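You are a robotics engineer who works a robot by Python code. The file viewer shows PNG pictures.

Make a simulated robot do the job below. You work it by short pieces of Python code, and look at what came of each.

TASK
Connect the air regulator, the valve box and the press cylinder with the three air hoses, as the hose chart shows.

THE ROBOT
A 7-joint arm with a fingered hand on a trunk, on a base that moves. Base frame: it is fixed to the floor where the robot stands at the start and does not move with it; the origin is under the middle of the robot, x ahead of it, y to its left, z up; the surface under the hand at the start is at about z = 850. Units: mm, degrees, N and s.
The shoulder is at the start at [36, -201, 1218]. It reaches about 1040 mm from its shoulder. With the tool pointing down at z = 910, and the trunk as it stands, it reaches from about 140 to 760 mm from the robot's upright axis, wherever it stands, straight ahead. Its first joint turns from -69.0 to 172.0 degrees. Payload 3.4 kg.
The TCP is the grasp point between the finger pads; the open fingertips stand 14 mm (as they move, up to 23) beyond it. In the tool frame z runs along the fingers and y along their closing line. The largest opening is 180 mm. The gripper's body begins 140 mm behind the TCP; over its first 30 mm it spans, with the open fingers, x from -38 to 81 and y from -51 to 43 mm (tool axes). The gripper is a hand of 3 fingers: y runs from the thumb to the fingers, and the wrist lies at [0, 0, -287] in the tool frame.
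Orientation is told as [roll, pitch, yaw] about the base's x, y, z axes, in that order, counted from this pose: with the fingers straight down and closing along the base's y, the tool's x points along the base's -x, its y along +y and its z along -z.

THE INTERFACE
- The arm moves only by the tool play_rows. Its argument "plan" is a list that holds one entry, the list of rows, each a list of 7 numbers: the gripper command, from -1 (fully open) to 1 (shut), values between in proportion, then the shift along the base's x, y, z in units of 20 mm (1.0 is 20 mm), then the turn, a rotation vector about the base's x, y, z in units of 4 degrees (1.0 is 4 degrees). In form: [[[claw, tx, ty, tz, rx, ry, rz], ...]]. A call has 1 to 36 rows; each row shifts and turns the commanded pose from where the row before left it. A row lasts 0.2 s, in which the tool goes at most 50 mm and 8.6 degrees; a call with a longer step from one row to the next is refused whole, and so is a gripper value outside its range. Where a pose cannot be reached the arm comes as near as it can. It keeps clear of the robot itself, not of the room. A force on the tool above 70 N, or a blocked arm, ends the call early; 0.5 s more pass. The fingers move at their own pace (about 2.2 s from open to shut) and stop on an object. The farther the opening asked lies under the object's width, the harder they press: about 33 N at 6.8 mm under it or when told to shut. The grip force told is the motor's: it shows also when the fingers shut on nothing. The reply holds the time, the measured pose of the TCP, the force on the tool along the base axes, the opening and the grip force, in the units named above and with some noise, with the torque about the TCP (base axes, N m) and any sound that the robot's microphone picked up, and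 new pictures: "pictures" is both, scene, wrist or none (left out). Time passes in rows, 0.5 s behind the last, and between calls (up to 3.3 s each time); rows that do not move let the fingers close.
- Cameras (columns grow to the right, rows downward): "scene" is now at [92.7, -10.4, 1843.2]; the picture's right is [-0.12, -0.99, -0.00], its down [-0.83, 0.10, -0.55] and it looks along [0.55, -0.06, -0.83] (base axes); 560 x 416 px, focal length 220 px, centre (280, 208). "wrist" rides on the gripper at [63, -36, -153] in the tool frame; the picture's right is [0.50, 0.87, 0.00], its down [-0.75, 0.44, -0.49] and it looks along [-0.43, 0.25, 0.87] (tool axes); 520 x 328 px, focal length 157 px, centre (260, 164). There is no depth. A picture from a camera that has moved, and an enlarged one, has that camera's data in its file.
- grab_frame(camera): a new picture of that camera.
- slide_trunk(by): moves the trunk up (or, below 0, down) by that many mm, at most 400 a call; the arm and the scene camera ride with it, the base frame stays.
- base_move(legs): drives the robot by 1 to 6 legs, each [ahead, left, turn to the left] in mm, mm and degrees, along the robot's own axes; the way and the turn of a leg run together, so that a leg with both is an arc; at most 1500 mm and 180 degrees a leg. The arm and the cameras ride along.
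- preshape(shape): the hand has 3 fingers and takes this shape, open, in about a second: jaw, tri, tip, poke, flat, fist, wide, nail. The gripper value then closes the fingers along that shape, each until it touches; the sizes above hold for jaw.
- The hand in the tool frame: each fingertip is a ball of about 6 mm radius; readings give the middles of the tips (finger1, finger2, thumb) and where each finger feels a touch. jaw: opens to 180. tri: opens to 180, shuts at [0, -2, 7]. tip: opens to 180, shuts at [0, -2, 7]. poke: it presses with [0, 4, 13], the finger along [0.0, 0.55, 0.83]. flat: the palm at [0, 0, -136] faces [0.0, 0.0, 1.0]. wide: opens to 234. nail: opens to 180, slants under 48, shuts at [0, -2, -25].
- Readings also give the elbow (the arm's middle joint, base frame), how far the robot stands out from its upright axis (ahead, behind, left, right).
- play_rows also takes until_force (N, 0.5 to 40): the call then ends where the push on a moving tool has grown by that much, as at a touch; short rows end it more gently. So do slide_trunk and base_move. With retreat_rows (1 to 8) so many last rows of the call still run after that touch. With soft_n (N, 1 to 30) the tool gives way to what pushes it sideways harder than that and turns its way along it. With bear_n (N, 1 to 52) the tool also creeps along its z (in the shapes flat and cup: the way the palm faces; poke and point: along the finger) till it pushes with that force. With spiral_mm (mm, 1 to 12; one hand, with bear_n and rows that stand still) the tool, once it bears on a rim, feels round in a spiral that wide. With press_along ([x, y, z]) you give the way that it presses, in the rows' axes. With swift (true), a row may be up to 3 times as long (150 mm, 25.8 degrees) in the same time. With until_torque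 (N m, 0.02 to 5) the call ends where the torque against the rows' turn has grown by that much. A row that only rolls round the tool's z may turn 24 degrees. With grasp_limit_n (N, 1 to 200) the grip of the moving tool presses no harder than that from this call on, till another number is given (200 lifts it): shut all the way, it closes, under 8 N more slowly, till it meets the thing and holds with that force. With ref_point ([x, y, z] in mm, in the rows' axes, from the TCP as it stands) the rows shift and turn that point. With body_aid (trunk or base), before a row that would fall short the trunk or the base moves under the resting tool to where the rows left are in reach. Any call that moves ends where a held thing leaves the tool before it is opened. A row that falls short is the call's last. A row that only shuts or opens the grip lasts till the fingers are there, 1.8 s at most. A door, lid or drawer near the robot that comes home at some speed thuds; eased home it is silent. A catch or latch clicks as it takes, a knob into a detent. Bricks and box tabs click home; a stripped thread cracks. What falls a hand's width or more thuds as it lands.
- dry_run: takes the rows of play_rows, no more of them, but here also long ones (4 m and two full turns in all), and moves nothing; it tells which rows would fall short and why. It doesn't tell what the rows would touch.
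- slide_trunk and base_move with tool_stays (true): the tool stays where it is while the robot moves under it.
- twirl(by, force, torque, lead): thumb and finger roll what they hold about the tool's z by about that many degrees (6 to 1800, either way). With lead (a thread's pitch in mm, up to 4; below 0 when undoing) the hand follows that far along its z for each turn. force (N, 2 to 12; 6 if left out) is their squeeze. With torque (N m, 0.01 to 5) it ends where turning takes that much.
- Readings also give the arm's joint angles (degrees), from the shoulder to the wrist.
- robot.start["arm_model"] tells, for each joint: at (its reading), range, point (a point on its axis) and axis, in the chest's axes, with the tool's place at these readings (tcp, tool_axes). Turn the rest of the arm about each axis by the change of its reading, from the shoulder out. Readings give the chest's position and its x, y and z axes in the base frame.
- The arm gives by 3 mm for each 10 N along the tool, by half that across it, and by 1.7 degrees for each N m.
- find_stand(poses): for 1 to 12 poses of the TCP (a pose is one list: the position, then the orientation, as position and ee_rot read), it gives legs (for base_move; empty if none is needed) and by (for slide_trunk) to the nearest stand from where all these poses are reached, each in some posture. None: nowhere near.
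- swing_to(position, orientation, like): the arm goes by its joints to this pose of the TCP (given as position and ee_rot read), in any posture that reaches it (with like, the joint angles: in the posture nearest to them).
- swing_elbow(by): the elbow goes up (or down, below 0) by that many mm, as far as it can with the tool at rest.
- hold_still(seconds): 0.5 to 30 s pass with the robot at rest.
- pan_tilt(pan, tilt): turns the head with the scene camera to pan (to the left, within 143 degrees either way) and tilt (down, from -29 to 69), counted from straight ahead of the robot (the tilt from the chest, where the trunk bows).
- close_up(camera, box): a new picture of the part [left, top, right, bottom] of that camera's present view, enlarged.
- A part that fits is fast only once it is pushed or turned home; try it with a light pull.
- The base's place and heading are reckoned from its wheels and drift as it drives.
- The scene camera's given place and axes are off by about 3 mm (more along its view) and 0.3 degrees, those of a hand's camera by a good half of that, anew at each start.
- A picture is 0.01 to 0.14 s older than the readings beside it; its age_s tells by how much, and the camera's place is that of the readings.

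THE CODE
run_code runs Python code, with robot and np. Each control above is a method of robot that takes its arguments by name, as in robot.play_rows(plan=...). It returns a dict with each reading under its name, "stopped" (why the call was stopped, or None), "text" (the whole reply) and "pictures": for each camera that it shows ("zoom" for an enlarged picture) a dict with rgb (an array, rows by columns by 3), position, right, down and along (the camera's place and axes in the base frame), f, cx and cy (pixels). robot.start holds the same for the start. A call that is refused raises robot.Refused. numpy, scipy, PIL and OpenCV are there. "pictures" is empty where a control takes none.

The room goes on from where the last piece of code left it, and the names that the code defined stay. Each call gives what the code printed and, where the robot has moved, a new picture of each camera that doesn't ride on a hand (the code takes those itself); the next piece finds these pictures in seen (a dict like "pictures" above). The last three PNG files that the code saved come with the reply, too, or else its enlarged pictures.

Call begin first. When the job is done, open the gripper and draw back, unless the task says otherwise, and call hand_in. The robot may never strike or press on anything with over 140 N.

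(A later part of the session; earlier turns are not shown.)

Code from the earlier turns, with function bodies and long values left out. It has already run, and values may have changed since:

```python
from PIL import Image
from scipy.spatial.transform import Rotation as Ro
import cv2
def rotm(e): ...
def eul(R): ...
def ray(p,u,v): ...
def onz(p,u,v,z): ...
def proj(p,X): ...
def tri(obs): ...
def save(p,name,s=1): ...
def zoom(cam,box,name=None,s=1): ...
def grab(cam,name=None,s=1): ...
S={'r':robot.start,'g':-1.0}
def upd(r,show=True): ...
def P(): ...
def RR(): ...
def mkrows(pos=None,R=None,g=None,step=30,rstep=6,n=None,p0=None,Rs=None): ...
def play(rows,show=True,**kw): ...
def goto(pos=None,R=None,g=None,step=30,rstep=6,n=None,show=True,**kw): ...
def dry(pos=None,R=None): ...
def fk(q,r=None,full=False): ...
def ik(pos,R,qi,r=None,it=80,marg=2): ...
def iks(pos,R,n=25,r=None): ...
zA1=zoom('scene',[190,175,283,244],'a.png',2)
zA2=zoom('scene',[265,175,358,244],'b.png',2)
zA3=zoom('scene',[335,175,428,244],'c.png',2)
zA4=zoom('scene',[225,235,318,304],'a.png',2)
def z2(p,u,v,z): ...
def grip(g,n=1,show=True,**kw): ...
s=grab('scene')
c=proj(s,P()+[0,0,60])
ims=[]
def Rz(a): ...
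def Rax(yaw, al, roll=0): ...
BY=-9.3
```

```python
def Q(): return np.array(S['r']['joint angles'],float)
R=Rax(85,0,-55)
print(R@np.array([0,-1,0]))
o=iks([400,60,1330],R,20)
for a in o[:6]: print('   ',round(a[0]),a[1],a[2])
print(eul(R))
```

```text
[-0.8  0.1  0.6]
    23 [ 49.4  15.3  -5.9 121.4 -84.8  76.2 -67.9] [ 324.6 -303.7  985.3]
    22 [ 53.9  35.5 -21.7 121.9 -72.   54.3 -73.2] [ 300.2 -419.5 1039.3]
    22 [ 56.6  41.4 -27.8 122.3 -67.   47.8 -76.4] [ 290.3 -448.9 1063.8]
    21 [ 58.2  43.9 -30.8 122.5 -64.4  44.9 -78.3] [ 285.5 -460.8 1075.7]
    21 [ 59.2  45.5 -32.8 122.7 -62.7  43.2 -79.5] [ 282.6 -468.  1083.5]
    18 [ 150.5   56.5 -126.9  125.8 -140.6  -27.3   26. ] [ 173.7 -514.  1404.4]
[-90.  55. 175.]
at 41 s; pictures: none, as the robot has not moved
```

```python
r=upd(robot.slide_trunk(by=100))
def swing(pos,R,like=None):
    try:
        kw={} if like is None else {'like':[float(x) for x in like]}
        return upd(robot.swing_to(position=[float(x) for x in pos],orientation=[float(x) for x in eul(R)],**kw))
    except robot.Refused as e: print('REFUSED',e)
r=swing([400,60,1430],Rax(85,0,-55),[58,44,-31,122,-64,45,-78])
print(S['r']['text'])
s=grab('scene'); c=proj(s,P()+RR()@[0,0,-40]); print(c)
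zf=zoom('scene',[c[0]-47,c[1]-35,c[0]+47,c[1]+35],'a.png',2)
c=proj(s,P()+RR()@[0,0,-180])
zg=zoom('scene',[c[0]-120,c[1]-90,c[0]+120,c[1]+90],'b.png',2)
```

```text
t 42.6 stop None pos [259.8, -561.2, 1229.8] rot [0.1, 0.1, -89.8] F [-0.3, 0.8, -0.3] T [-0.01, 0.01, 0.01] w 24.2 ff 0.0 q [45.3, 125.6, -30.4, 121.8, 121.1, -92.8, 10.1]
t 52.3 stop None pos [401.1, 59.3, 1430.5] rot [-90.2, 54.9, 175.1] F [-0.2, -0.4, 0.6] T [0.0, -0.01, -0.02] w 24.7 ff 0.1 q [-22.2, 132.9, 36.7, 122.0, -124.1, -38.3, 11.2]
time: 52.3
position: [401.1, 59.3, 1430.5]
ee_rot: [-90.2, 54.9, 175.1]
wrist_force: [-0.2, -0.4, 0.6]
wrist_torque: [0.0, -0.01, -0.02]
width: 24.7
finger_force: 0.1
shape: jaw
fingertips: [[16.4, 10.0, 7.3], [-15.4, 8.7, 7.8], [-0.8, -18.4, 7.2]]
joint angles: [-22.2, 132.9, 36.7, 122.0, -124.1, -38.3, 11.2]
elbow: [155.1, -470.2, 1563.9]
trunk travel left (down, up): [-425.0, 117.0]
robot x, y, heading: [-1.5, 0.8, 0.1]
stands out: [462.0, 256.0, 239.0, 562.0]
chest position: [5.2, -6.0, 1318.2]
chest axes: [[0.9999, 0.0, -0.0105], [0.0, 1.0, 0.0043], [0.0105, -0.0043, 0.9999]]
head pan, tilt: [-6.6, 56.1]
[253.7 208.9]
at 52 s; pictures: scene, a.png, b.png
```

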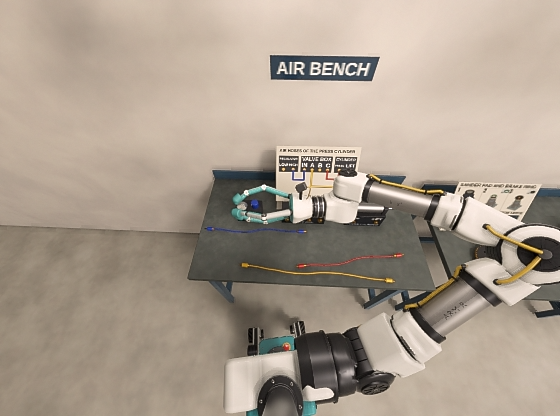

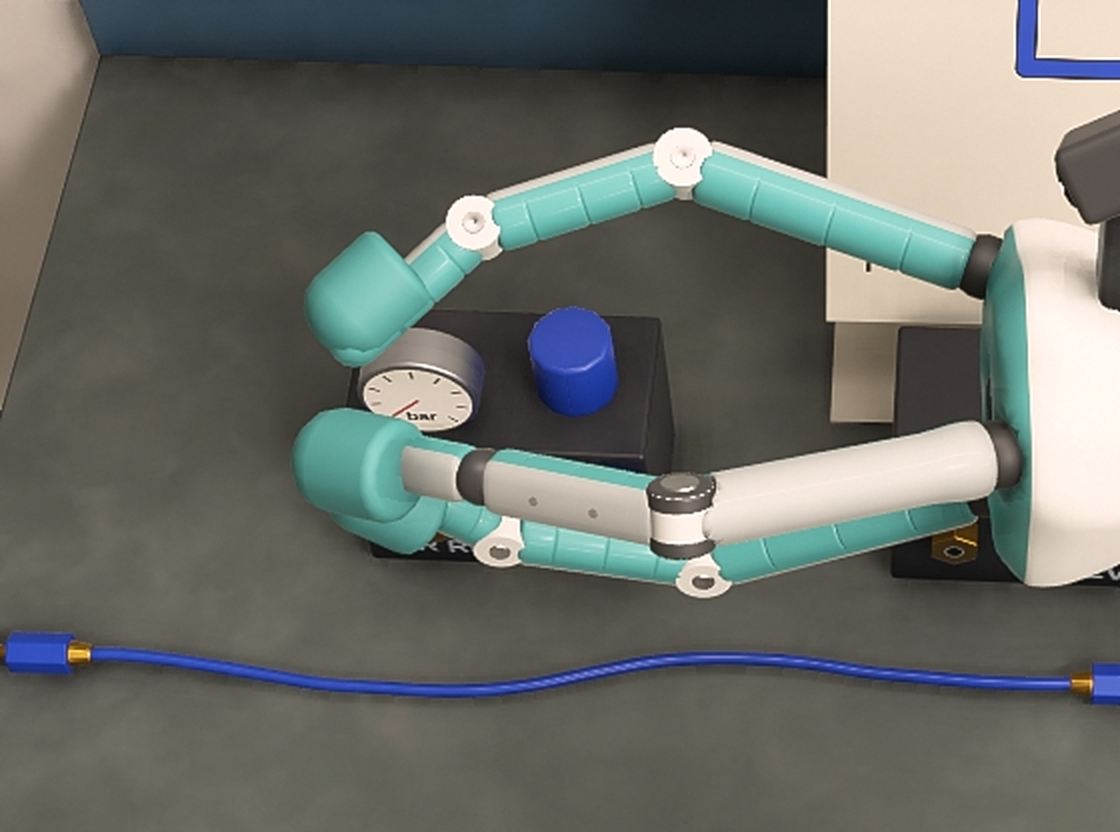

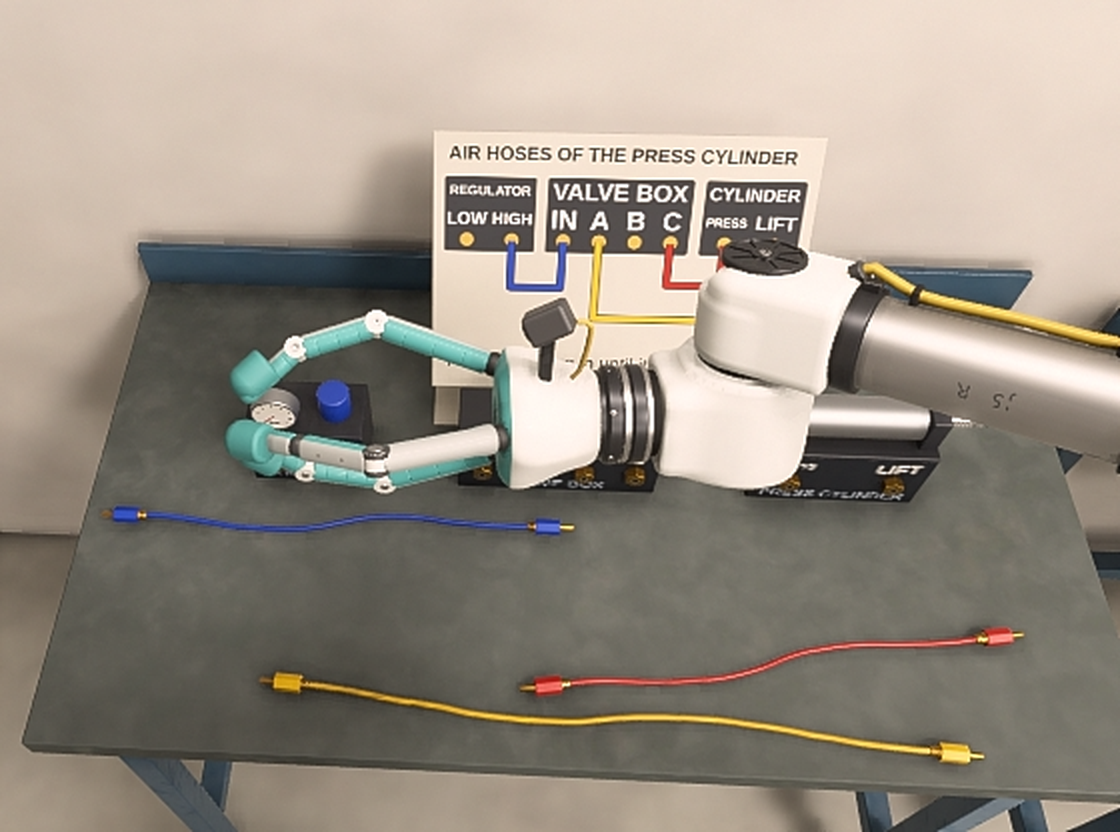

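```python
def onplane(p,u,v,X0,nrm):
    o,d=ray(p,u,v); return o+d*((np.array(X0)-o)@nrm)/(d@nrm)
R=RR();p=P()
er=R@np.array([np.cos(np.radians(30)),np.sin(np.radians(30)),0]); ez=R[:,2]; en=np.cross(er,ez)
for nm,(u,v) in dict(ballin=(352,365),ballfront=(332,352),front=(305,308),frontout=(312,282),outer=(372,232),back1=(405,262),back2=(437,300),in2=(385,345),dj=(473,222),kn=(683,155),base=(985,265)).items():
    X=onplane(zf,u/2,v/2,p,en)-p; print(nm,'r %.1f z %.1f'%(X@er,X@ez))
print(proj(zf,p+R@np.array([16,9.3,7.2]))*2,proj(zf,p)*2)
for nm,(u,v) in dict(bodytop=(510,345),bodybot=(515,488),wbot=(740,488),wtop=(760,240),wend=(812,430),fore=(1000,322)).items():
    X=onplane(zg,u/2,v/2,p,en)-p; print(nm,'r %.1f z %.1f'%(X@er,X@ez))
c=proj(s,P()+RR()@[0,0,0])
zoom('scene',[c[0]-20,c[1]-18,c[0]+20,c[1]+18],'a.png',2)
```

```text
ballin r 13.5 z 8.7
ballfront r 16.7 z 13.4
front r 27.5 z 19.8
frontout r 33.7 z 18.2
outer r 45.4 z 4.0
back1 r 37.9 z -3.8
back2 r 28.5 z -11.3
in2 r 18.1 z 1.0
dj r 47.2 z -19.9
kn r 62.1 z -70.1
base r 33.3 z -141.2
[358.7 343.9] [389.4 420.6]
bodytop r 44.8 z -151.4
bodybot r -43.0 z -150.9
wbot r -47.0 z -286.2
wtop r 107.6 z -310.3
wend r -13.1 z -332.7
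fore r 50.9 z -455.2
at 52 s; pictures: a.png
```

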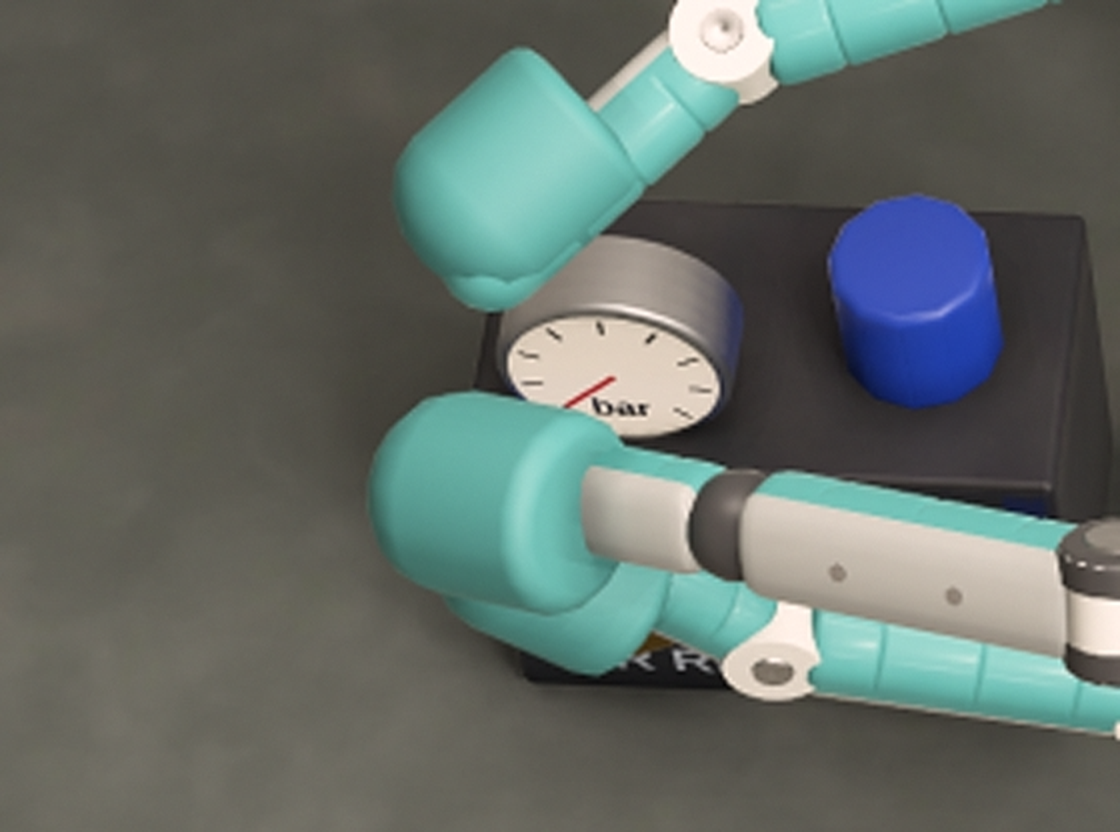

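```python
r=upd(robot.preshape(shape='nail'),False); S['g']=-1
r=grip(0.74,3); print(r['fingertips'])
s=grab('scene');c=proj(s,P()+RR()@[0,0,-60]); 
zf2=zoom('scene',[c[0]-47,c[1]-35,c[0]+47,c[1]+35],'a.png',2)
r=upd(robot.preshape(shape='poke'),False); S['g']=-1; print(r['fingertips'])
zoom('scene',[c[0]-60,c[1]-45,c[0]+60,c[1]+45],'b.png',1.5)
r=upd(robot.preshape(shape='jaw'),False); S['g']=-1
r=grip(0.4,3); print(r['fingertips'])
zoom('scene',[c[0]-60,c[1]-45,c[0]+60,c[1]+45],'c.png',1.5)
```

```text
t 56.6 stop None pos [401.3, 59.2, 1430.5] rot [-90.1, 55.1, 175.0] F [0.2, 0.2, 0.6] T [0.01, 0.02, -0.02] w 23.2 ff 0.1 q [-22.2, 132.9, 36.7, 122.0, -124.0, -38.3, 11.2]
   >> mean force: [0.04, -0.11, 0.04]
   >> joints allow a turn about the tool's z of: [170.0, -220.0]
[[15.5, 8.8, -24.7], [-14.9, 8.6, -23.7], [0.1, -17.6, -24.7]]
[[11.9, 7.0, -44.4], [-12.4, 6.6, -44.1], [-0.1, 3.7, 7.5]]
t 61.7 stop None pos [401.0, 59.8, 1430.6] rot [-90.1, 55.0, 175.0] F [-0.3, 0.4, -0.1] T [-0.03, 0.02, 0.01] w 52.9 ff 0.0 q [-22.2, 132.9, 36.8, 122.0, -124.0, -38.2, 11.1]
   >> mean force: [-0.03, 0.05, 0.06]
   >> joints allow a turn about the tool's z of: [170.0, -220.0]
[[28.6, 16.4, 7.1], [-29.1, 16.5, 6.8], [-0.2, -32.2, 6.2]]
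at 62 s; pictures: scene, a.png, b.png, c.png
```

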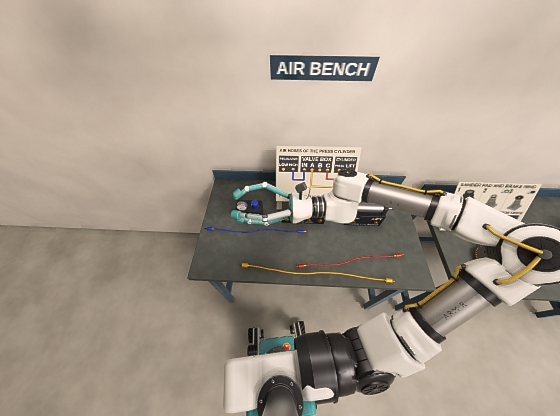

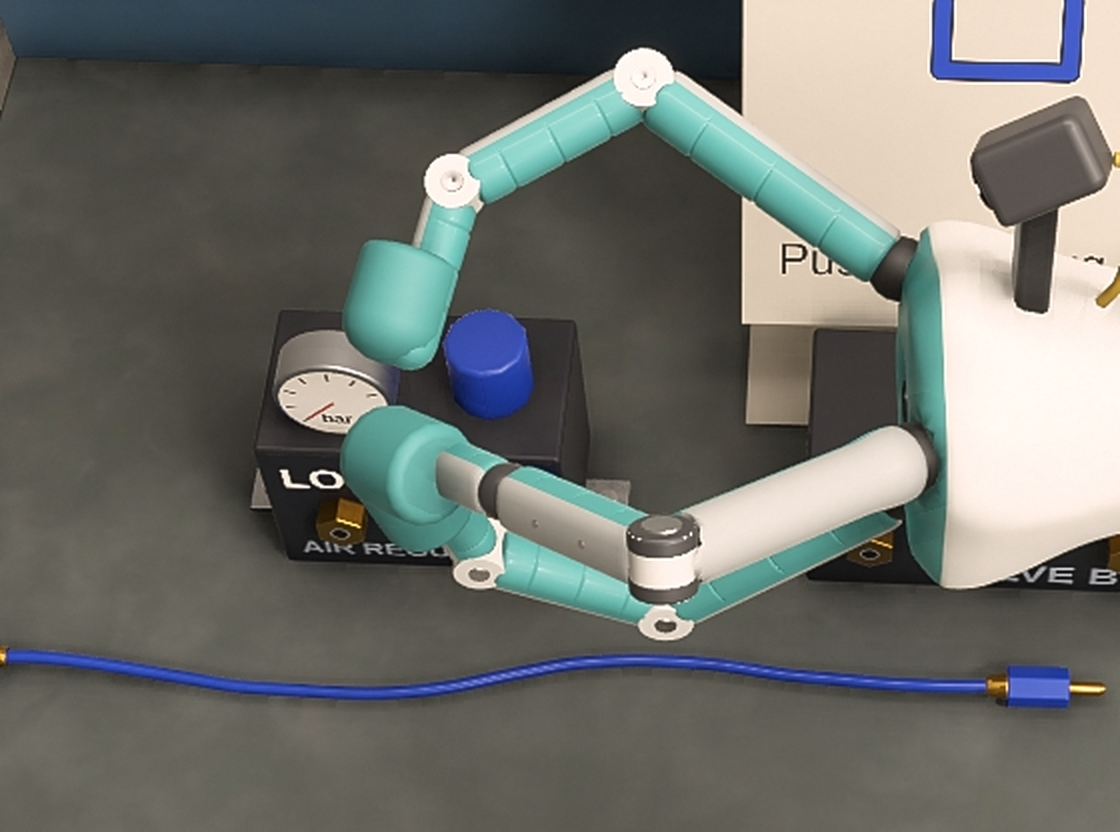

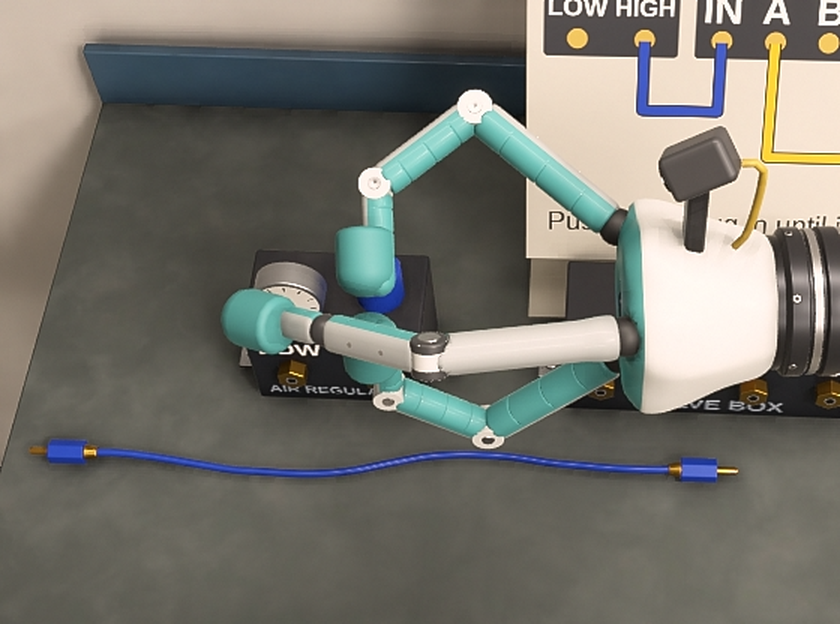

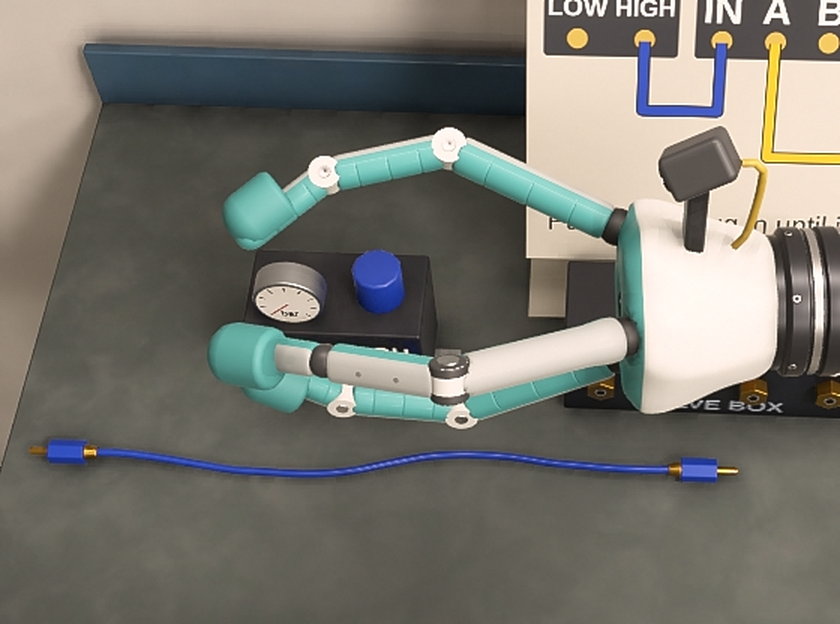

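```python
r=grip(0.72,2,False)
for yaw in (0,90,-90,180):
    o=iks([520,-380,900],rotm([0,0,yaw]),20)
    print(yaw)
    for a in o[:3]: print('   ',round(a[0]),a[1],a[2])
for yaw,al in ((BY,40),(90,40)):
    o=iks([520,-380,900],Rax(yaw,al),20)
    print(yaw,al)
    for a in o[:4]: print('   ',round(a[0]),a[1],a[2])
```

```text
0
    36 [ 75.3  66.1 -91.1 107.8  79.3 -77.9 -47. ] [ 200.1 -544.2 1267.7]
    36 [ 76.1  66.1 -92.1 107.9  79.5 -77.5 -47. ] [ 200.5 -544.3 1269.7]
    36 [ 71.7  66.  -86.7 107.8  78.3 -79.4 -47.3] [ 197.9 -544.  1258.9]
90
    37 [ 75.4  64.3 -88.6  85.2 -95.7  77.5  21.4] [ 210.4 -538.4 1267. ]
    37 [  90.5   63.2 -109.9   85.2  -88.4   70.3   21.7] [ 221.7 -535.5 1306.1]
    27 [  54.7   61.9  -58.7   85.6 -106.    87.7   19.5] [ 197.7 -531.8 1210.2]
-90
    23 [ 46.3  61.2 -53.9 107.4  70.  -92.   39.3] [ 183.7 -530.1 1185.7]
    18 [ 39.9  58.  -44.7 107.1  66.6 -96.6  37.5] [ 180.5 -519.7 1159.3]
    17 [ 37.7  56.6 -41.3 107.   65.1 -98.4  36.7] [ 179.5 -514.6 1148.7]
180
    22 [ 44.7  60.5 -51.6 107.3  69.2 -93.1 128.9] [ 182.9 -527.9 1179.4]
    6 [ 104.7  -17.   133.2   85.9 -110.4  -53.6   33.3] [ 390.  -115.7 1389.2]
    4 [ 102.6  -18.6  129.5   85.7 -107.   -56.3   32.2] [ 389.9 -106.7 1376.6]
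-9.3 40
    19 [ 35.7  80.7 -84.7 125.3 -11.6 -52.4 -76.7] [  77.9 -579.9 1241.6]
    18 [ -3.4  73.5 -40.3 126.   -7.9 -53.2 -91.3] [  37.1 -568.2 1186. ]
    16 [ -17.5   47.5  -12.1  127.5   -0.2  -57.9 -125.7] [ -30.6 -484.1 1055.4]
    16 [ -15.2   25.    -0.4  128.2    3.5  -63.8 -152.9] [ -41.8 -366.8  972.6]
90 40
    37 [  66.5   64.3 -102.1   54.   -27.9   77.8 -123.5] [ 197.1 -538.4 1231.3]
    31 [  49.2   62.1  -69.6   51.1  -45.6   84.  -117.2] [ 183.9 -531.3 1189. ]
    30 [ 43.2  62.4 -46.4  70.8 121.3 -84.7  85.9] [ 172.4 -535.6 1186. ]
    28 [  43.7   60.2  -57.6   50.2  -52.8   87.  -115.2] [ 180.9 -525.7 1172.2]
at 63 s; pictures: scene
```

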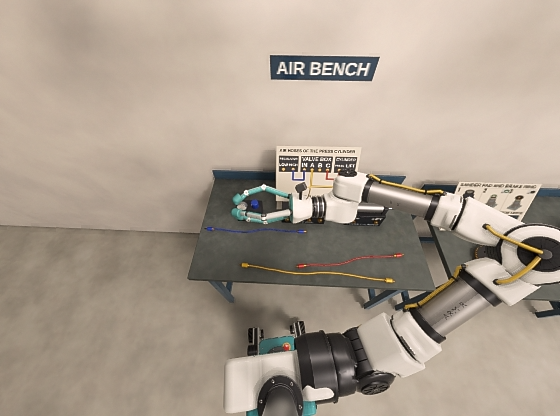

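```python
r=swing([500,-380,1100],rotm([0,0,BY]),[75,80,-80,110,90,-95,-40])
if r: 
    print(r['elbow'])
    dry([520,-380,900])
    w=grab('wrist','a.png',2)
```

```text
t 69.6 stop None pos [498.9, -380.1, 1099.9] rot [0.2, 0.1, -9.4] F [-0.1, 0.5, -0.4] T [-0.01, -0.01, 0.02] w 25.9 ff 0.1 q [80.8, 69.4, -67.7, 115.4, 92.4, -103.5, -35.0]
[187.4, -553.1, 1309.9]
every row is in reach
fingertips at the last pose, as now bent (base frame): [[506.0, -367.0, 893.0], [538.0, -373.0, 893.0], [518.0, -399.0, 893.0]]
at 70 s; pictures: scene, a.png
```

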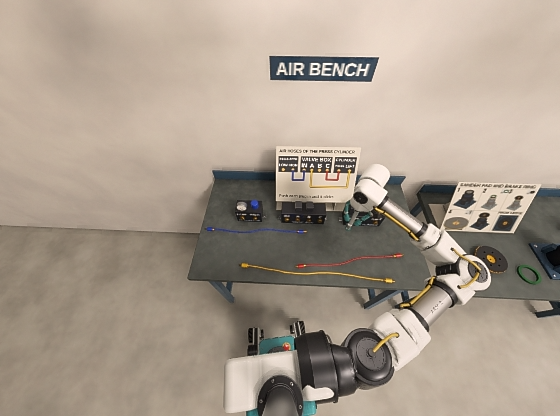

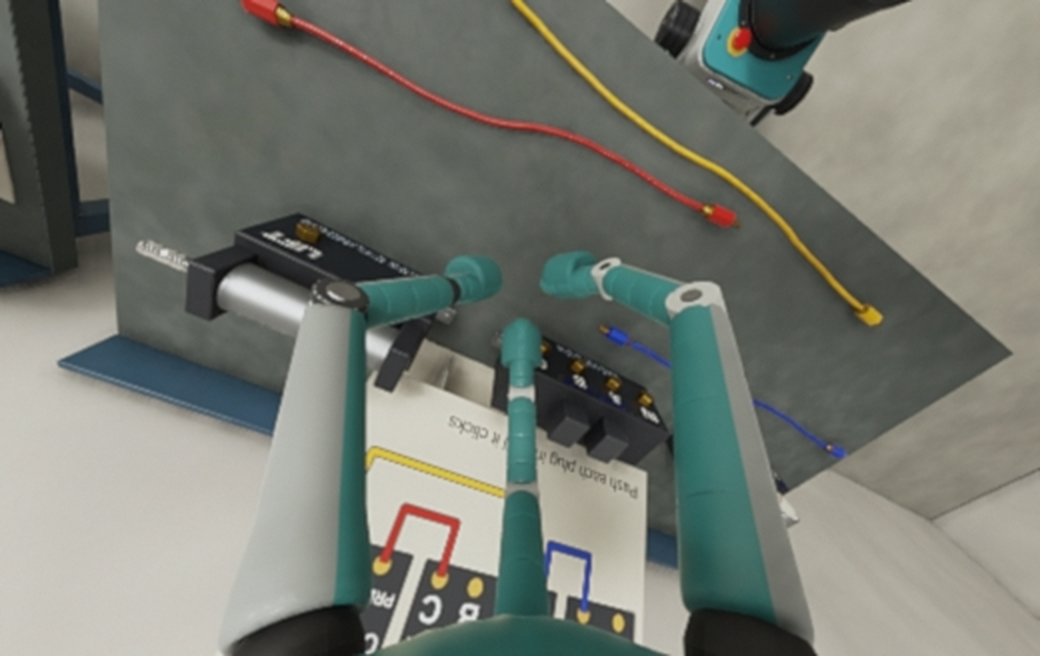

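```python
r=goto([515,-370,890],rotm([0,0,BY]))
r=goto([515,-370,850],step=3,until_force=3)
print(r['fingertips'])
r=upd(robot.hold_still(seconds=0.6))
w1=zoom('wrist',[190,100,330,220],'a.png',2)
s=grab('scene');c=proj(s,P()); zoom('scene',[c[0]-25,c[1]-20,c[0]+25,c[1]+20],'b.png',1.5)
```

```text
t 72.2 stop None pos [514.8, -369.8, 890.6] rot [0.1, 0.1, -9.4] F [0.9, 0.0, -0.2] T [-0.02, 0.02, 0.01] w 25.9 ff 0.1 q [62.4, 65.2, -77.4, 109.3, 74.5, -81.7, -36.7]
   >> joints allow a turn about the tool's z of: [210.0, -130.0]
t 75.1 stop stopped in row 12: the force on the tool changed by as much as was asked; the commanded pose now lies on the row's line, as far along as the tool got pos [515.8, -368.7, 865.8] rot [0.2, 0.0, -9.4] F [-0.1, 0.5, 2.2] T [0.04, -0.06, 0.01] w 25.9 ff 0.2 q [60.2, 64.0, -78.1, 107.5, 72.6, -79.3, -36.9]
   >> touch: [-, [-15.4, 9.0, 13.8], -]
   >> joints allow a turn about the tool's z of: [210.0, -130.0]
   >> stopped in row 12: the force on the tool changed by as much as was asked; the commanded pose now lies on the row's line, as far along as the tool got
[[16.9, 10.6, 6.7], [-16.5, 8.5, 7.2], [0.3, -18.4, 7.2]]
t 75.7 stop None pos [515.6, -369.6, 864.3] rot [0.2, 0.0, -9.4] F [0.6, 0.3, 1.4] T [0.0, -0.06, 0.01] w 25.1 ff 0.1 q [60.2, 64.2, -78.1, 107.7, 72.6, -79.3, -36.9]
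   >> mean force: [-0.14, 0.37, 2.48]
   >> touch: [-, [-16.9, 8.4, 14.4], -]
at 76 s; pictures: scene, a.png, b.png
```

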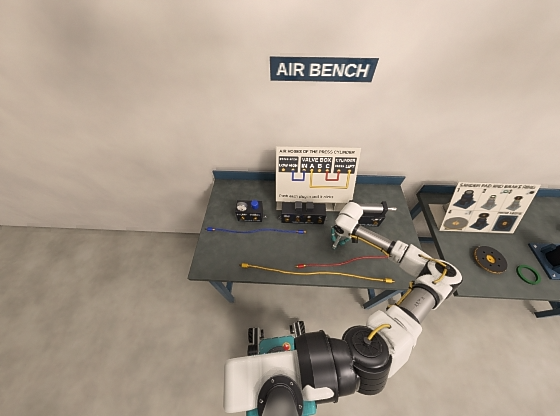

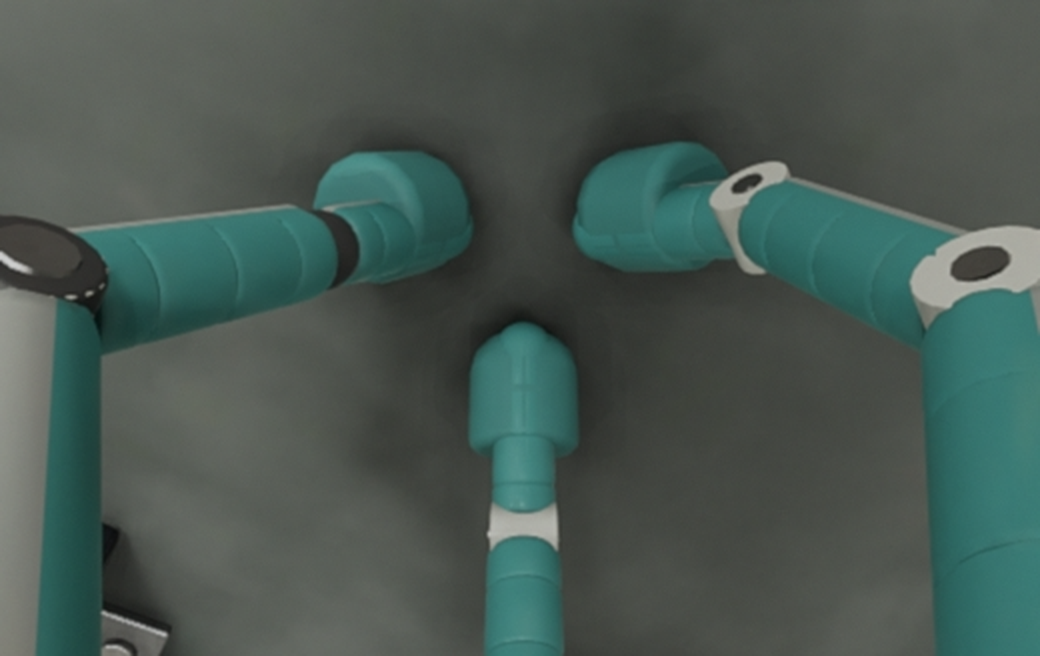

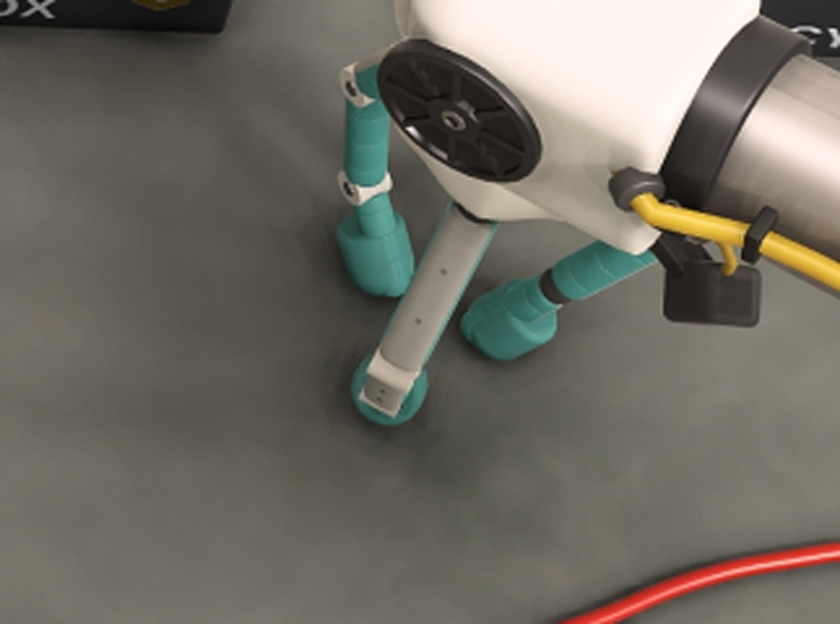

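```python
r=goto(P()+[0,0,110])
N=np.array([np.cos(np.radians(BY)),np.sin(np.radians(BY)),0]);L=np.array([-N[1],N[0],0]);Z=np.array([0,0,1.])
def bf(X): X=np.array(X);return np.array([X@N,X@L,X[2]])
def wf(a,b,c): return N*a+L*b+Z*c
for nm,p,u,v in [('LOW',zA1,595,480),('HIGH',zA1,762,485),('IN',zA2,277,501),('A',zA2,422,506),('B',zA2,567,511),('C',zA2,713,517),('PRESS',zA3,311,533),('LIFT',zA3,607,544)]:
    print(nm,bf(onplane(p,u/2,v/2,N*670,N)))
dry(wf(590,-195,950),Rax(BY,35))
```

```text
t 77.1 stop None pos [515.5, -369.5, 974.9] rot [0.2, 0.0, -9.4] F [0.5, -0.2, 0.5] T [-0.01, -0.02, -0.01] w 25.8 ff 0.1 q [67.8, 67.0, -71.7, 113.1, 80.7, -91.0, -36.1]
   >> joints allow a turn about the tool's z of: [210.0, -130.0]
LOW [670.  233.8 900.2]
HIGH [670.  163.2 901.2]
IN [670.  -12.1 900.7]
A [670.  -72.4 901. ]
B [ 670.  -132.6  901.3]
C [ 670.  -193.   900.9]
PRESS [ 670.  -374.1  901.1]
LIFT [ 670.  -494.6  901.1]
every row is in reach
fingertips at the last pose, as now bent (base frame): [[549.0, -304.0, 938.0], [554.0, -272.0, 937.0], [567.0, -290.0, 961.0]]
at 77 s; pictures: scene
```

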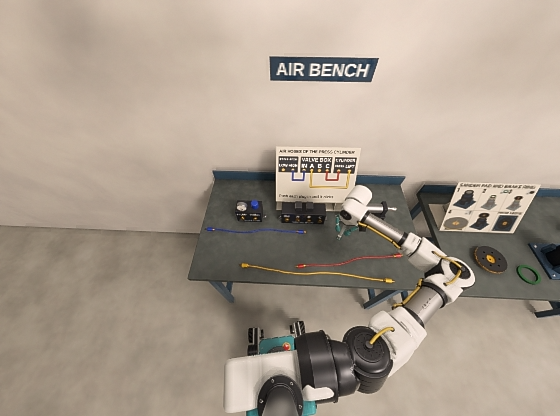

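```python
def campose():
    R=RR();p=P()
    return dict(position=p+R@CAMT,right=R@CAMR[:,0],down=R@CAMR[:,1],along=R@CAMR[:,2],f=CF,cx=260.,cy=164.)
w=grab('wrist');R=RR()
CAMT=R.T@(np.array(w['position'])-P());CAMR=R.T@np.c_[w['right'],w['down'],w['along']];CF=w['f']
print(CAMT,np.round(CAMR,3).tolist(),CF)
def warp(p,X,half,size=800,up=Z):
    o=np.array(p['position'],float);a=np.array(X,float)-o;D=np.linalg.norm(a);a/=D
    rt=np.cross(a,up);rt/=np.linalg.norm(rt);dn=np.cross(a,rt)
    f=size/2*D/half
    v=dict(position=o,right=rt,down=dn,along=a,f=f,cx=size/2,cy=size/2)
    K1=np.array([[f,0,size/2-.5],[0,f,size/2-.5],[0,0,1]]);K2=np.array([[p['f'],0,p['cx']-.5],[0,p['f'],p['cy']-.5],[0,0,1]])
    H=K2@np.c_[p['right'],p['down'],p['along']].T@np.c_[rt,dn,a]@np.linalg.inv(K1)
    v['rgb']=cv2.warpPerspective(p['rgb'],H,(size,size),flags=cv2.INTER_CUBIC|cv2.WARP_INVERSE_MAP)
    v['P']=P();v['R']=RR()
    return v
def look(cam,X,half=40,name=None,size=800,up=Z,marks=(),gain=1.0):
    c=campose() if cam=='wrist' else grab('scene')
    W,Hh=(520,328) if cam=='wrist' else (560,416)
    o=np.array(c['position']);a=np.array(X,float)-o;a/=np.linalg.norm(a)
    rt=np.cross(a,up);rt/=np.linalg.norm(rt);dn=np.cross(a,rt)
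    pts=np.array([proj(c,np.array(X)+half*(i*rt+j*dn)) for i,j in((1,0),(-1,0),(0,1),(0,-1),(.8,.8),(-.8,.8),(.8,-.8),(-.8,-.8))])
    lo=np.clip(pts.min(0),0,[W-8,Hh-8]);hi=np.clip(pts.max(0),8,[W,Hh])
    p=zoom(cam,[lo[0],lo[1],hi[0],hi[1]])
    v=warp(p,X,half,size,up)
    if name: show(v,name,marks,gain)
    return v
def show(v,name,marks=(),gain=1.0,ret=False):
    im=(255*(v['rgb']/255.)**(1/gain)).astype(np.uint8).copy();sz=im.shape[0]
    for t in range(0,sz,50):
        l=10 if t%100==0 else 5
        cv2.line(im,(t,0),(t,l),(255,255,255),1);cv2.line(im,(0,t),(l,t),(255,255,255),1)
        if t%100==0 and t: cv2.putText(im,str(t),(t-14,22),0,.4,(255,255,255),1);cv2.putText(im,str(t),(12,t+4),0,.4,(255,255,255),1)
    for m in marks:
        m=np.array(m,float)
        if m.ndim==1:
            u=proj(v,m)-.5;cv2.drawMarker(im,(int(round(u[0])),int(round(u[1]))),(255,0,255),cv2.MARKER_CROSS,9,1)
        else:
            u=np.array([proj(v,x)-.5 for x in m]);cv2.polylines(im,[np.round(u*16).astype(np.int32)],False,(255,0,255),1,cv2.LINE_AA,4)
    if ret: return im
    Image.fromarray(im).save(name)
r=goto(wf(590,-195,950),Rax(BY,35))
print(r['elbow'])
r=goto(wf(610,-195,925),Rax(BY,30),g=0.5)
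vC1=look('wrist',wf(670,-193,901),25,'a.png',gain=1.5)
look('wrist',wf(670,-193,901),150,'b.png')
```

```text
[  61.9  -36.9 -153.4] [[0.501, -0.754, -0.425], [0.865, 0.438, 0.244], [0.002, -0.49, 0.872]] 157.3
t 81.2 stop None pos [552.3, -289.0, 949.6] rot [-55.4, 0.0, 80.8] F [-0.1, 0.1, -0.1] T [-0.01, -0.02, 0.01] w 25.8 ff 0.0 q [56.3, 69.5, -102.9, 130.6, -11.5, -69.7, -74.9]
   >> joints allow a turn about the tool's z of: [350.0, -110.0]
[154.6, -552.8, 1222.4]
t 82.2 stop None pos [568.8, -289.2, 923.5] rot [-59.9, -0.2, 80.9] F [-0.8, 0.1, 0.3] T [0.01, 0.0, 0.04] w 45.9 ff 0.1 q [52.9, 66.4, -103.3, 123.3, -19.9, -67.8, -69.4]
   >> joints allow a turn about the tool's z of: [350.0, -120.0]
at 82 s; pictures: scene, a.png, b.png
```

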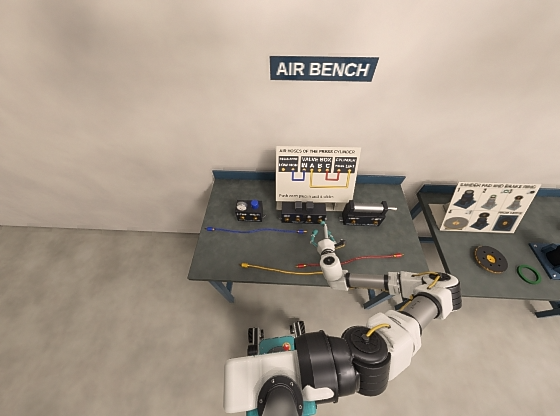

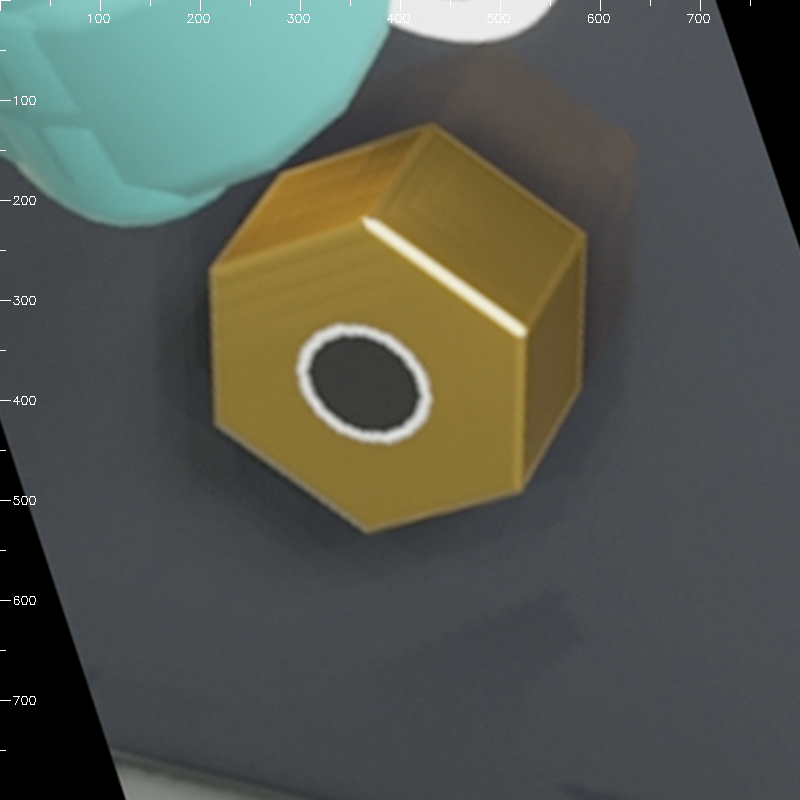

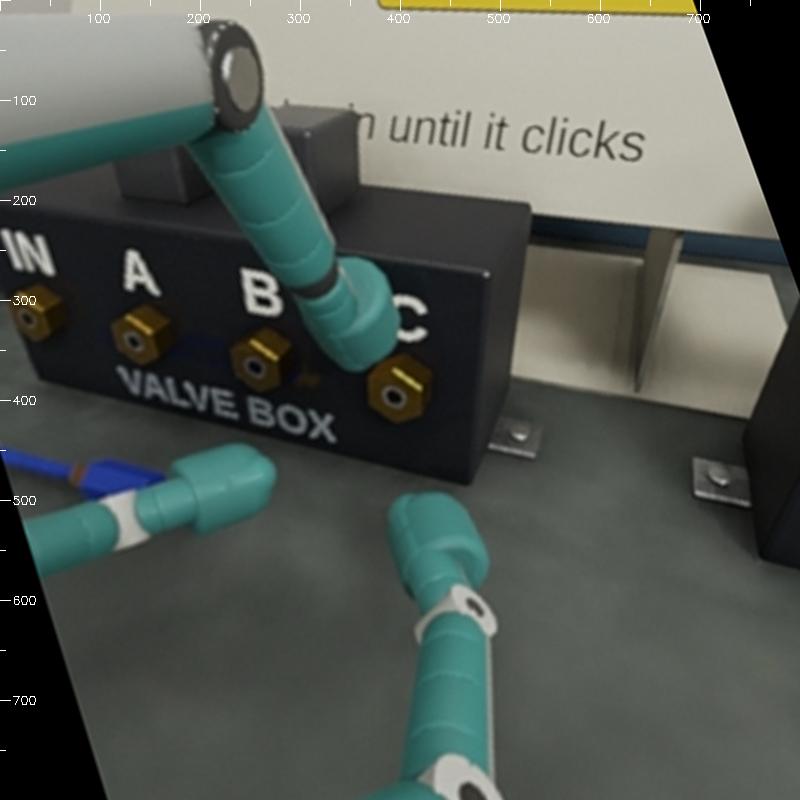

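```python
PORT={'LOW':wf(670,233.8,901),'HIGH':wf(670,163.2,901),'IN':wf(670,-12.1,901),'A':wf(670,-72.4,901),'B':wf(670,-132.6,901),'C':wf(670,-193,901),'PRESS':wf(670,-374.1,901),'LIFT':wf(670,-494.6,901)}
def ring(v):
    # dark disc enclosed by a light ring: fit ellipse
    im=v['rgb'].astype(float);b=cv2.GaussianBlur(im[...,2],(0,0),1.5)
    best=None
    sc=v['rgb'].shape[0]
    for th in np.linspace(np.percentile(b,30)+8,b.max()*0.8,10):
        m=(b>th).astype(np.uint8)
        cs,h=cv2.findContours(m,cv2.RETR_CCOMP,cv2.CHAIN_APPROX_NONE)
        if h is None: continue
        for c,hh in zip(cs,h[0]):
            if hh[3]<0 or len(c)<40: continue
            (x,y),(a1,a2),an=cv2.fitEllipse(c)
            D=np.linalg.norm(v['X']-v['position']);mm=max(a1,a2)*D/v['f']
            if not 6.0<mm<8.6: continue
            q=abs(cv2.contourArea(c)/(np.pi*a1*a2/4)-1)
            if q<0.03 and (best is None or q<best[0]): best=(q,x+.5,y+.5,mm)
    return best
OBS=[]
def survey(names,showit=False):
    for nm in names:
        c=campose();u=proj(c,PORT[nm])
        if not(25<u[0]<495 and 25<u[1]<303) or np.linalg.norm(PORT[nm]-c['position'])>380: continue
        v=look('wrist',PORT[nm],18,size=400);v['X']=PORT[nm];b=ring(v)
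        if b:
            OBS.append((nm,v,b[1],b[2]));print('  ',nm,np.round(b,2),bf(onplane(v,b[1],b[2],N*670,N)))
        else: print('  ',nm,'none')
def settle(t=0.5): return upd(robot.hold_still(seconds=t),False)
allp=['IN','A','B','C','PRESS','LIFT']
settle();survey(allp)
for pos,yaw,al,roll in [((600,-130,930),BY,25,0),((590,-60,935),BY+15,25,0),((590,-150,950),BY+10,40,-60),((600,-250,930),BY+30,25,0),((600,-330,930),BY,25,0),((590,-420,935),BY-25,25,-60),((600,-470,930),BY,25,0)]:
    r=goto(wf(*pos),Rax(yaw,al,roll),g=0.0,show=False);print(pos,r['stopped'],bf(P()),r['joint angles'],r['elbow'])
    if r['stopped']: break
    settle();survey(allp)
```

```text
IN [  0.  189.9 187.1   7.1] [670.  -10.5 901.7]
   A [  0.  185.7 186.3   7.2] [670.  -70.5 901.7]
   B [  0.  183.2 185.6   7.2] [ 670.  -130.7  901.9]
   C [  0.  175.5 188.6   7. ] [ 670.  -190.6  901.7]
(600, -130, 930) None [ 600.7 -131.6  930.6] [50.2, 56.5, -102.8, 122.1, -24.7, -78.9, -69.5] [199.4, -506.7, 1161.1]
   IN [  0.  200.8 209.6   7.4] [670.  -12.2 900.1]
   A [  0. 196. 207.   7.] [670.  -72.  900.1]
   B [  0.  193.2 206.5   7.3] [ 670.  -132.   900.2]
   C [  0.  186.6 207.    7.4] [ 670.  -191.8  900.2]
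(590, -60, 935) None [589.4 -58.7 936.1] [52.6, 55.6, -105.1, 121.9, -28.1, -66.7, -73.8] [206.9, -501.8, 1167.8]
   IN [  0.  199.6 196.2   7.5] [670.  -12.1 901.4]
   A [  0.  197.8 195.6   7.3] [670.  -72.2 901.4]
   B [  0.  195.7 195.9   7.1] [ 670.  -132.2  901.4]
(590, -150, 950) None [ 592.3 -152.3  947.8] [74.4, 67.5, -118.3, 131.0, -2.9, -61.1, -138.9] [183.4, -545.1, 1263.3]
   IN [  0.  189.3 204.9   6.8] [670.  -10.7 899.4]
   A [  0.  185.6 204.6   7.3] [670.  -70.9 899.4]
   B [  0.  268.5 316.8   7.7] [ 670.  -139.2  884.3]
   C [  0.  179.8 212.4   7.3] [ 670.  -191.1  899.6]
   PRESS [  0.  181.5 225.8   7. ] [ 670.  -371.2  899.9]
(600, -250, 930) None [ 600.7 -249.5  933.4] [51.2, 84.6, -94.7, 104.6, -87.1, -16.8, -17.8] [71.2, -585.1, 1282.1]
   A [  0.  202.7 220.5   6.9] [670.  -72.9 899.2]
   B [  0.  201.6 217.6   7.4] [ 670.  -132.9  899.4]
   C [  0.  196.5 213.    7.2] [ 670.  -192.5  899.4]
(600, -330, 930) None [ 599.2 -328.4  927.8] [44.3, 82.9, -98.8, 116.4, -39.2, -50.6, -53.1] [75.2, -579.0, 1265.7]
   B [  0.  212.3 207.3   7.1] [ 670.  -134.5  900.9]
   C [  0.  208.5 206.    7. ] [ 670.  -194.1  900.8]
   PRESS [  0.  192.2 203.5   6.9] [ 670.  -373.4  900.6]
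(590, -420, 935) None [ 590.4 -420.6  935.6] [51.4, 80.3, -105.6, 119.3, -20.9, -74.2, -112.4] [89.8, -572.5, 1257.2]
   C [  0.  193.4 195.7   7.4] [ 670.  -192.2  901.1]
   PRESS [  0.  173.2 201.3   7.5] [ 670.  -371.7  900.8]
   LIFT [  0.  172.7 213.4   6.9] [ 670.  -491.7  900.8]
(600, -470, 930) None [ 599.3 -470.   928.9] [49.6, 93.3, -102.8, 101.2, -61.4, -32.9, -25.7] [23.4, -586.6, 1313.9]
   PRESS [  0.  163.4 199.6   7.3] [ 670.  -369.8  899.7]
   LIFT [  0.  153.3 208.3   7.1] [ 670.  -490.3  899.6]
at 102 s; pictures: scene, 130_zoom.png, 133_zoom.png, 134_zoom.png
```

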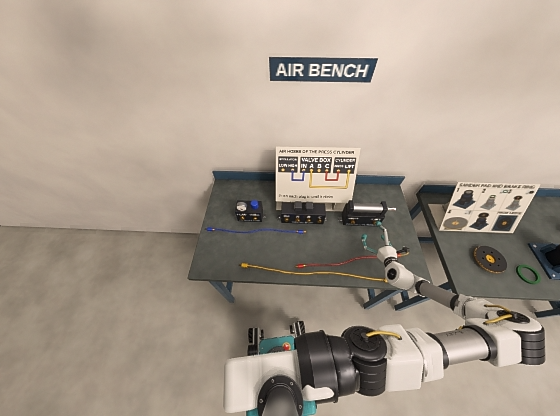

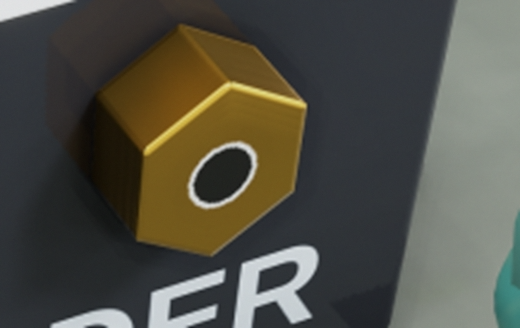

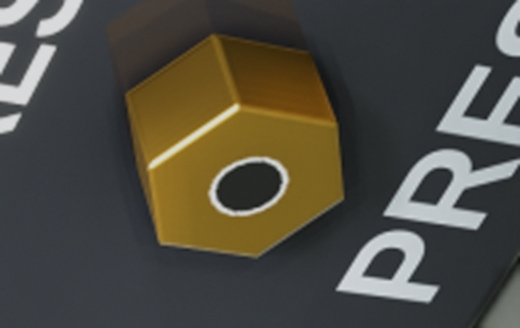

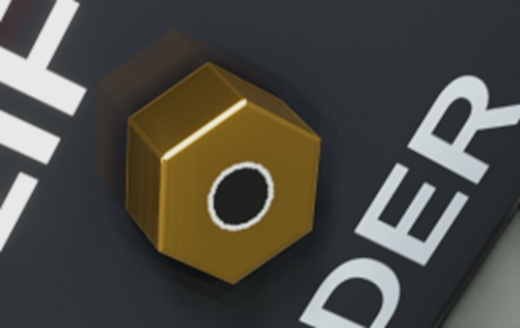

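```python
from scipy.optimize import least_squares
OB=[o for o in OBS if abs(o[3]-316.8)>0.5]
names=sorted(set(o[0] for o in OB))
def cray(v,u,w,cal):
    o,d=ray(v,u,w);R=v['R']
    return o+R@cal[:3], R@Ro.from_rotvec(np.radians(cal[3:6])).as_matrix()@R.T@d
def res(x,pr=1):
    cal=x[:6];out=[]
    for nm,v,u,w in OB:
        X=x[6+3*names.index(nm):][:3];o,d=cray(v,u,w,cal)
        out+=list(np.cross(X-o,d)/0.5)
    return np.r_[out,pr*cal[:3]/1.8,pr*cal[3:]/0.2]
x0=np.r_[np.zeros(6),np.concatenate([PORT[n] for n in names])]
for pr in (1000,1):
    s=least_squares(res,x0,args=(pr,));print(np.round(s.x[:6],2).tolist(),'rms mm',0.5*np.sqrt(np.mean(s.fun[:-6]**2)*3))
    for i,n in enumerate(names): print('  ',n,bf(s.x[6+3*i:][:3]))
print(np.round(np.linalg.norm(s.fun[:-6].reshape(-1,3),axis=1)*.5,1))
cams=np.array([v['R'].T@(v['position']-v['P']) for _,v,_,_ in OB]);print(cams.mean(0),cams.std(0))
```

```text
[-0.0, 0.0, 0.0, -0.0, 0.0, -0.0] rms mm 1.046769458358528
   A [670.3 -71.4 900.2]
   B [ 671.3 -131.5  899.8]
   C [ 671.2 -191.3  899.5]
   IN [668.  -13.5 902.5]
   LIFT [ 668.6 -490.8  901.2]
   PRESS [ 669.7 -371.7  900.5]
[0.12, 1.14, 1.16, 0.09, -0.0, 0.01] rms mm 1.0077200815753045
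   A [670.8 -71.7 899.2]
   B [ 672.  -131.5  898.7]
   C [ 671.8 -191.5  898.5]
   IN [668.8 -13.5 901.2]
   LIFT [ 668.3 -491.3  901. ]
   PRESS [ 670.4 -372.2  899.4]
[0.7 1.6 1.8 1.6 1.2 0.5 0.5 0.4 0.4 0.8 0.7 0.2 0.5 0.7 0.9 1.4 1.2 0.9 0.9 1.1 1.3 0.4 0.8 0.9 1.5 0.9]
[  63.   -37.3 -153.1] [0.6 1.1 0.5]
at 102 s; pictures: none, as the robot has not moved
```

```python
for k,s_ in dict(HIGH=163.5,IN=-12,A=-72,B=-132,C=-192,PRESS=-372,LIFT=-492).items(): PORT[k]=wf(670.5,s_,900.3)
a=z2(zA4,868,387,859.5);b=z2(zA4,1015,370,859.5);print(a,b,np.degrees(np.arctan2(*(a-b)[1::-1])),np.linalg.norm(a-b))
hd=np.degrees(np.arctan2(*(a-b)[1::-1]));C=a+(b-a)*30/54
def dirv(h): return np.array([np.cos(np.radians(h)),np.sin(np.radians(h)),0])
r=goto(wf(560,-400,990),Rax(BY+20,35),g=0.5)
dry(C-dirv(hd)*30+Z*60,Rax(hd,35))
```

```text
[ 411.5 -129.1  859.5] [ 411.5 -185.6  859.5] 89.97883443188373 56.46580374746056
t 104.2 stop None pos [486.5, -485.7, 992.3] rot [-55.2, -0.2, 100.8] F [-0.5, 0.9, 1.0] T [-0.01, -0.03, -0.02] w 44.9 ff 0.0 q [21.6, 107.2, -58.9, 110.3, -119.6, -5.4, 31.6]
   >> joints allow a turn about the tool's z of: [150.0, -250.0]
every row is in reach
fingertips at the last pose, as now bent (base frame): [[438.0, -193.0, 901.0], [388.0, -193.0, 901.0], [413.0, -168.0, 937.0]]
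at 104 s; pictures: scene
```

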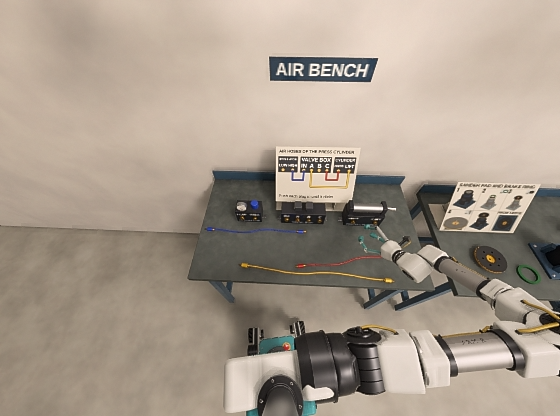

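```python
def clear(q=None,pr=True):
    q=Q() if q is None else q
    p,R,pts,axs=fk(q,None,True)
    W=p-R[:,2]*287;a=axs[5]
    # forearm axis offset along joint 6 axis
    off=((pts[4]-W)@a);sg=np.sign(off)
    ends=[W-sg*a*47,W+sg*a*107]
    low=min(e[2]-48*np.sqrt(max(0,1-a[2]**2)) for e in ends)
    if pr: print('wrist',W,'offset dir',sg*a,round(off),'lowest',round(low),'elbow',pts[3])
    return low
clear()
r=goto(C-dirv(hd)*30+Z*60,Rax(hd,35));clear();settle()
v1=look('wrist',C,45,'a.png',marks=[a,b])
```

```text
wrist [ 251.4 -528.7 1156.1] offset dir [ 0.5 -0.8  0.4] -66 lowest 1093 elbow [   3.3 -583.5 1408.1]
t 108.4 stop None pos [414.4, -192.2, 917.7] rot [-55.0, 0.2, 179.8] F [-0.6, 0.7, -0.1] T [0.0, -0.02, -0.01] w 45.3 ff 0.1 q [-63.0, 138.1, 7.9, 99.4, -150.0, -46.7, 33.8]
   >> joints allow a turn about the tool's z of: [140.0, -210.0]
wrist [ 408.8 -426.6 1083.3] offset dir [0.8 0.3 0.5] -66 lowest 1019 elbow [ 294.5 -461.  1422.9]
at 109 s; pictures: scene, a.png
```

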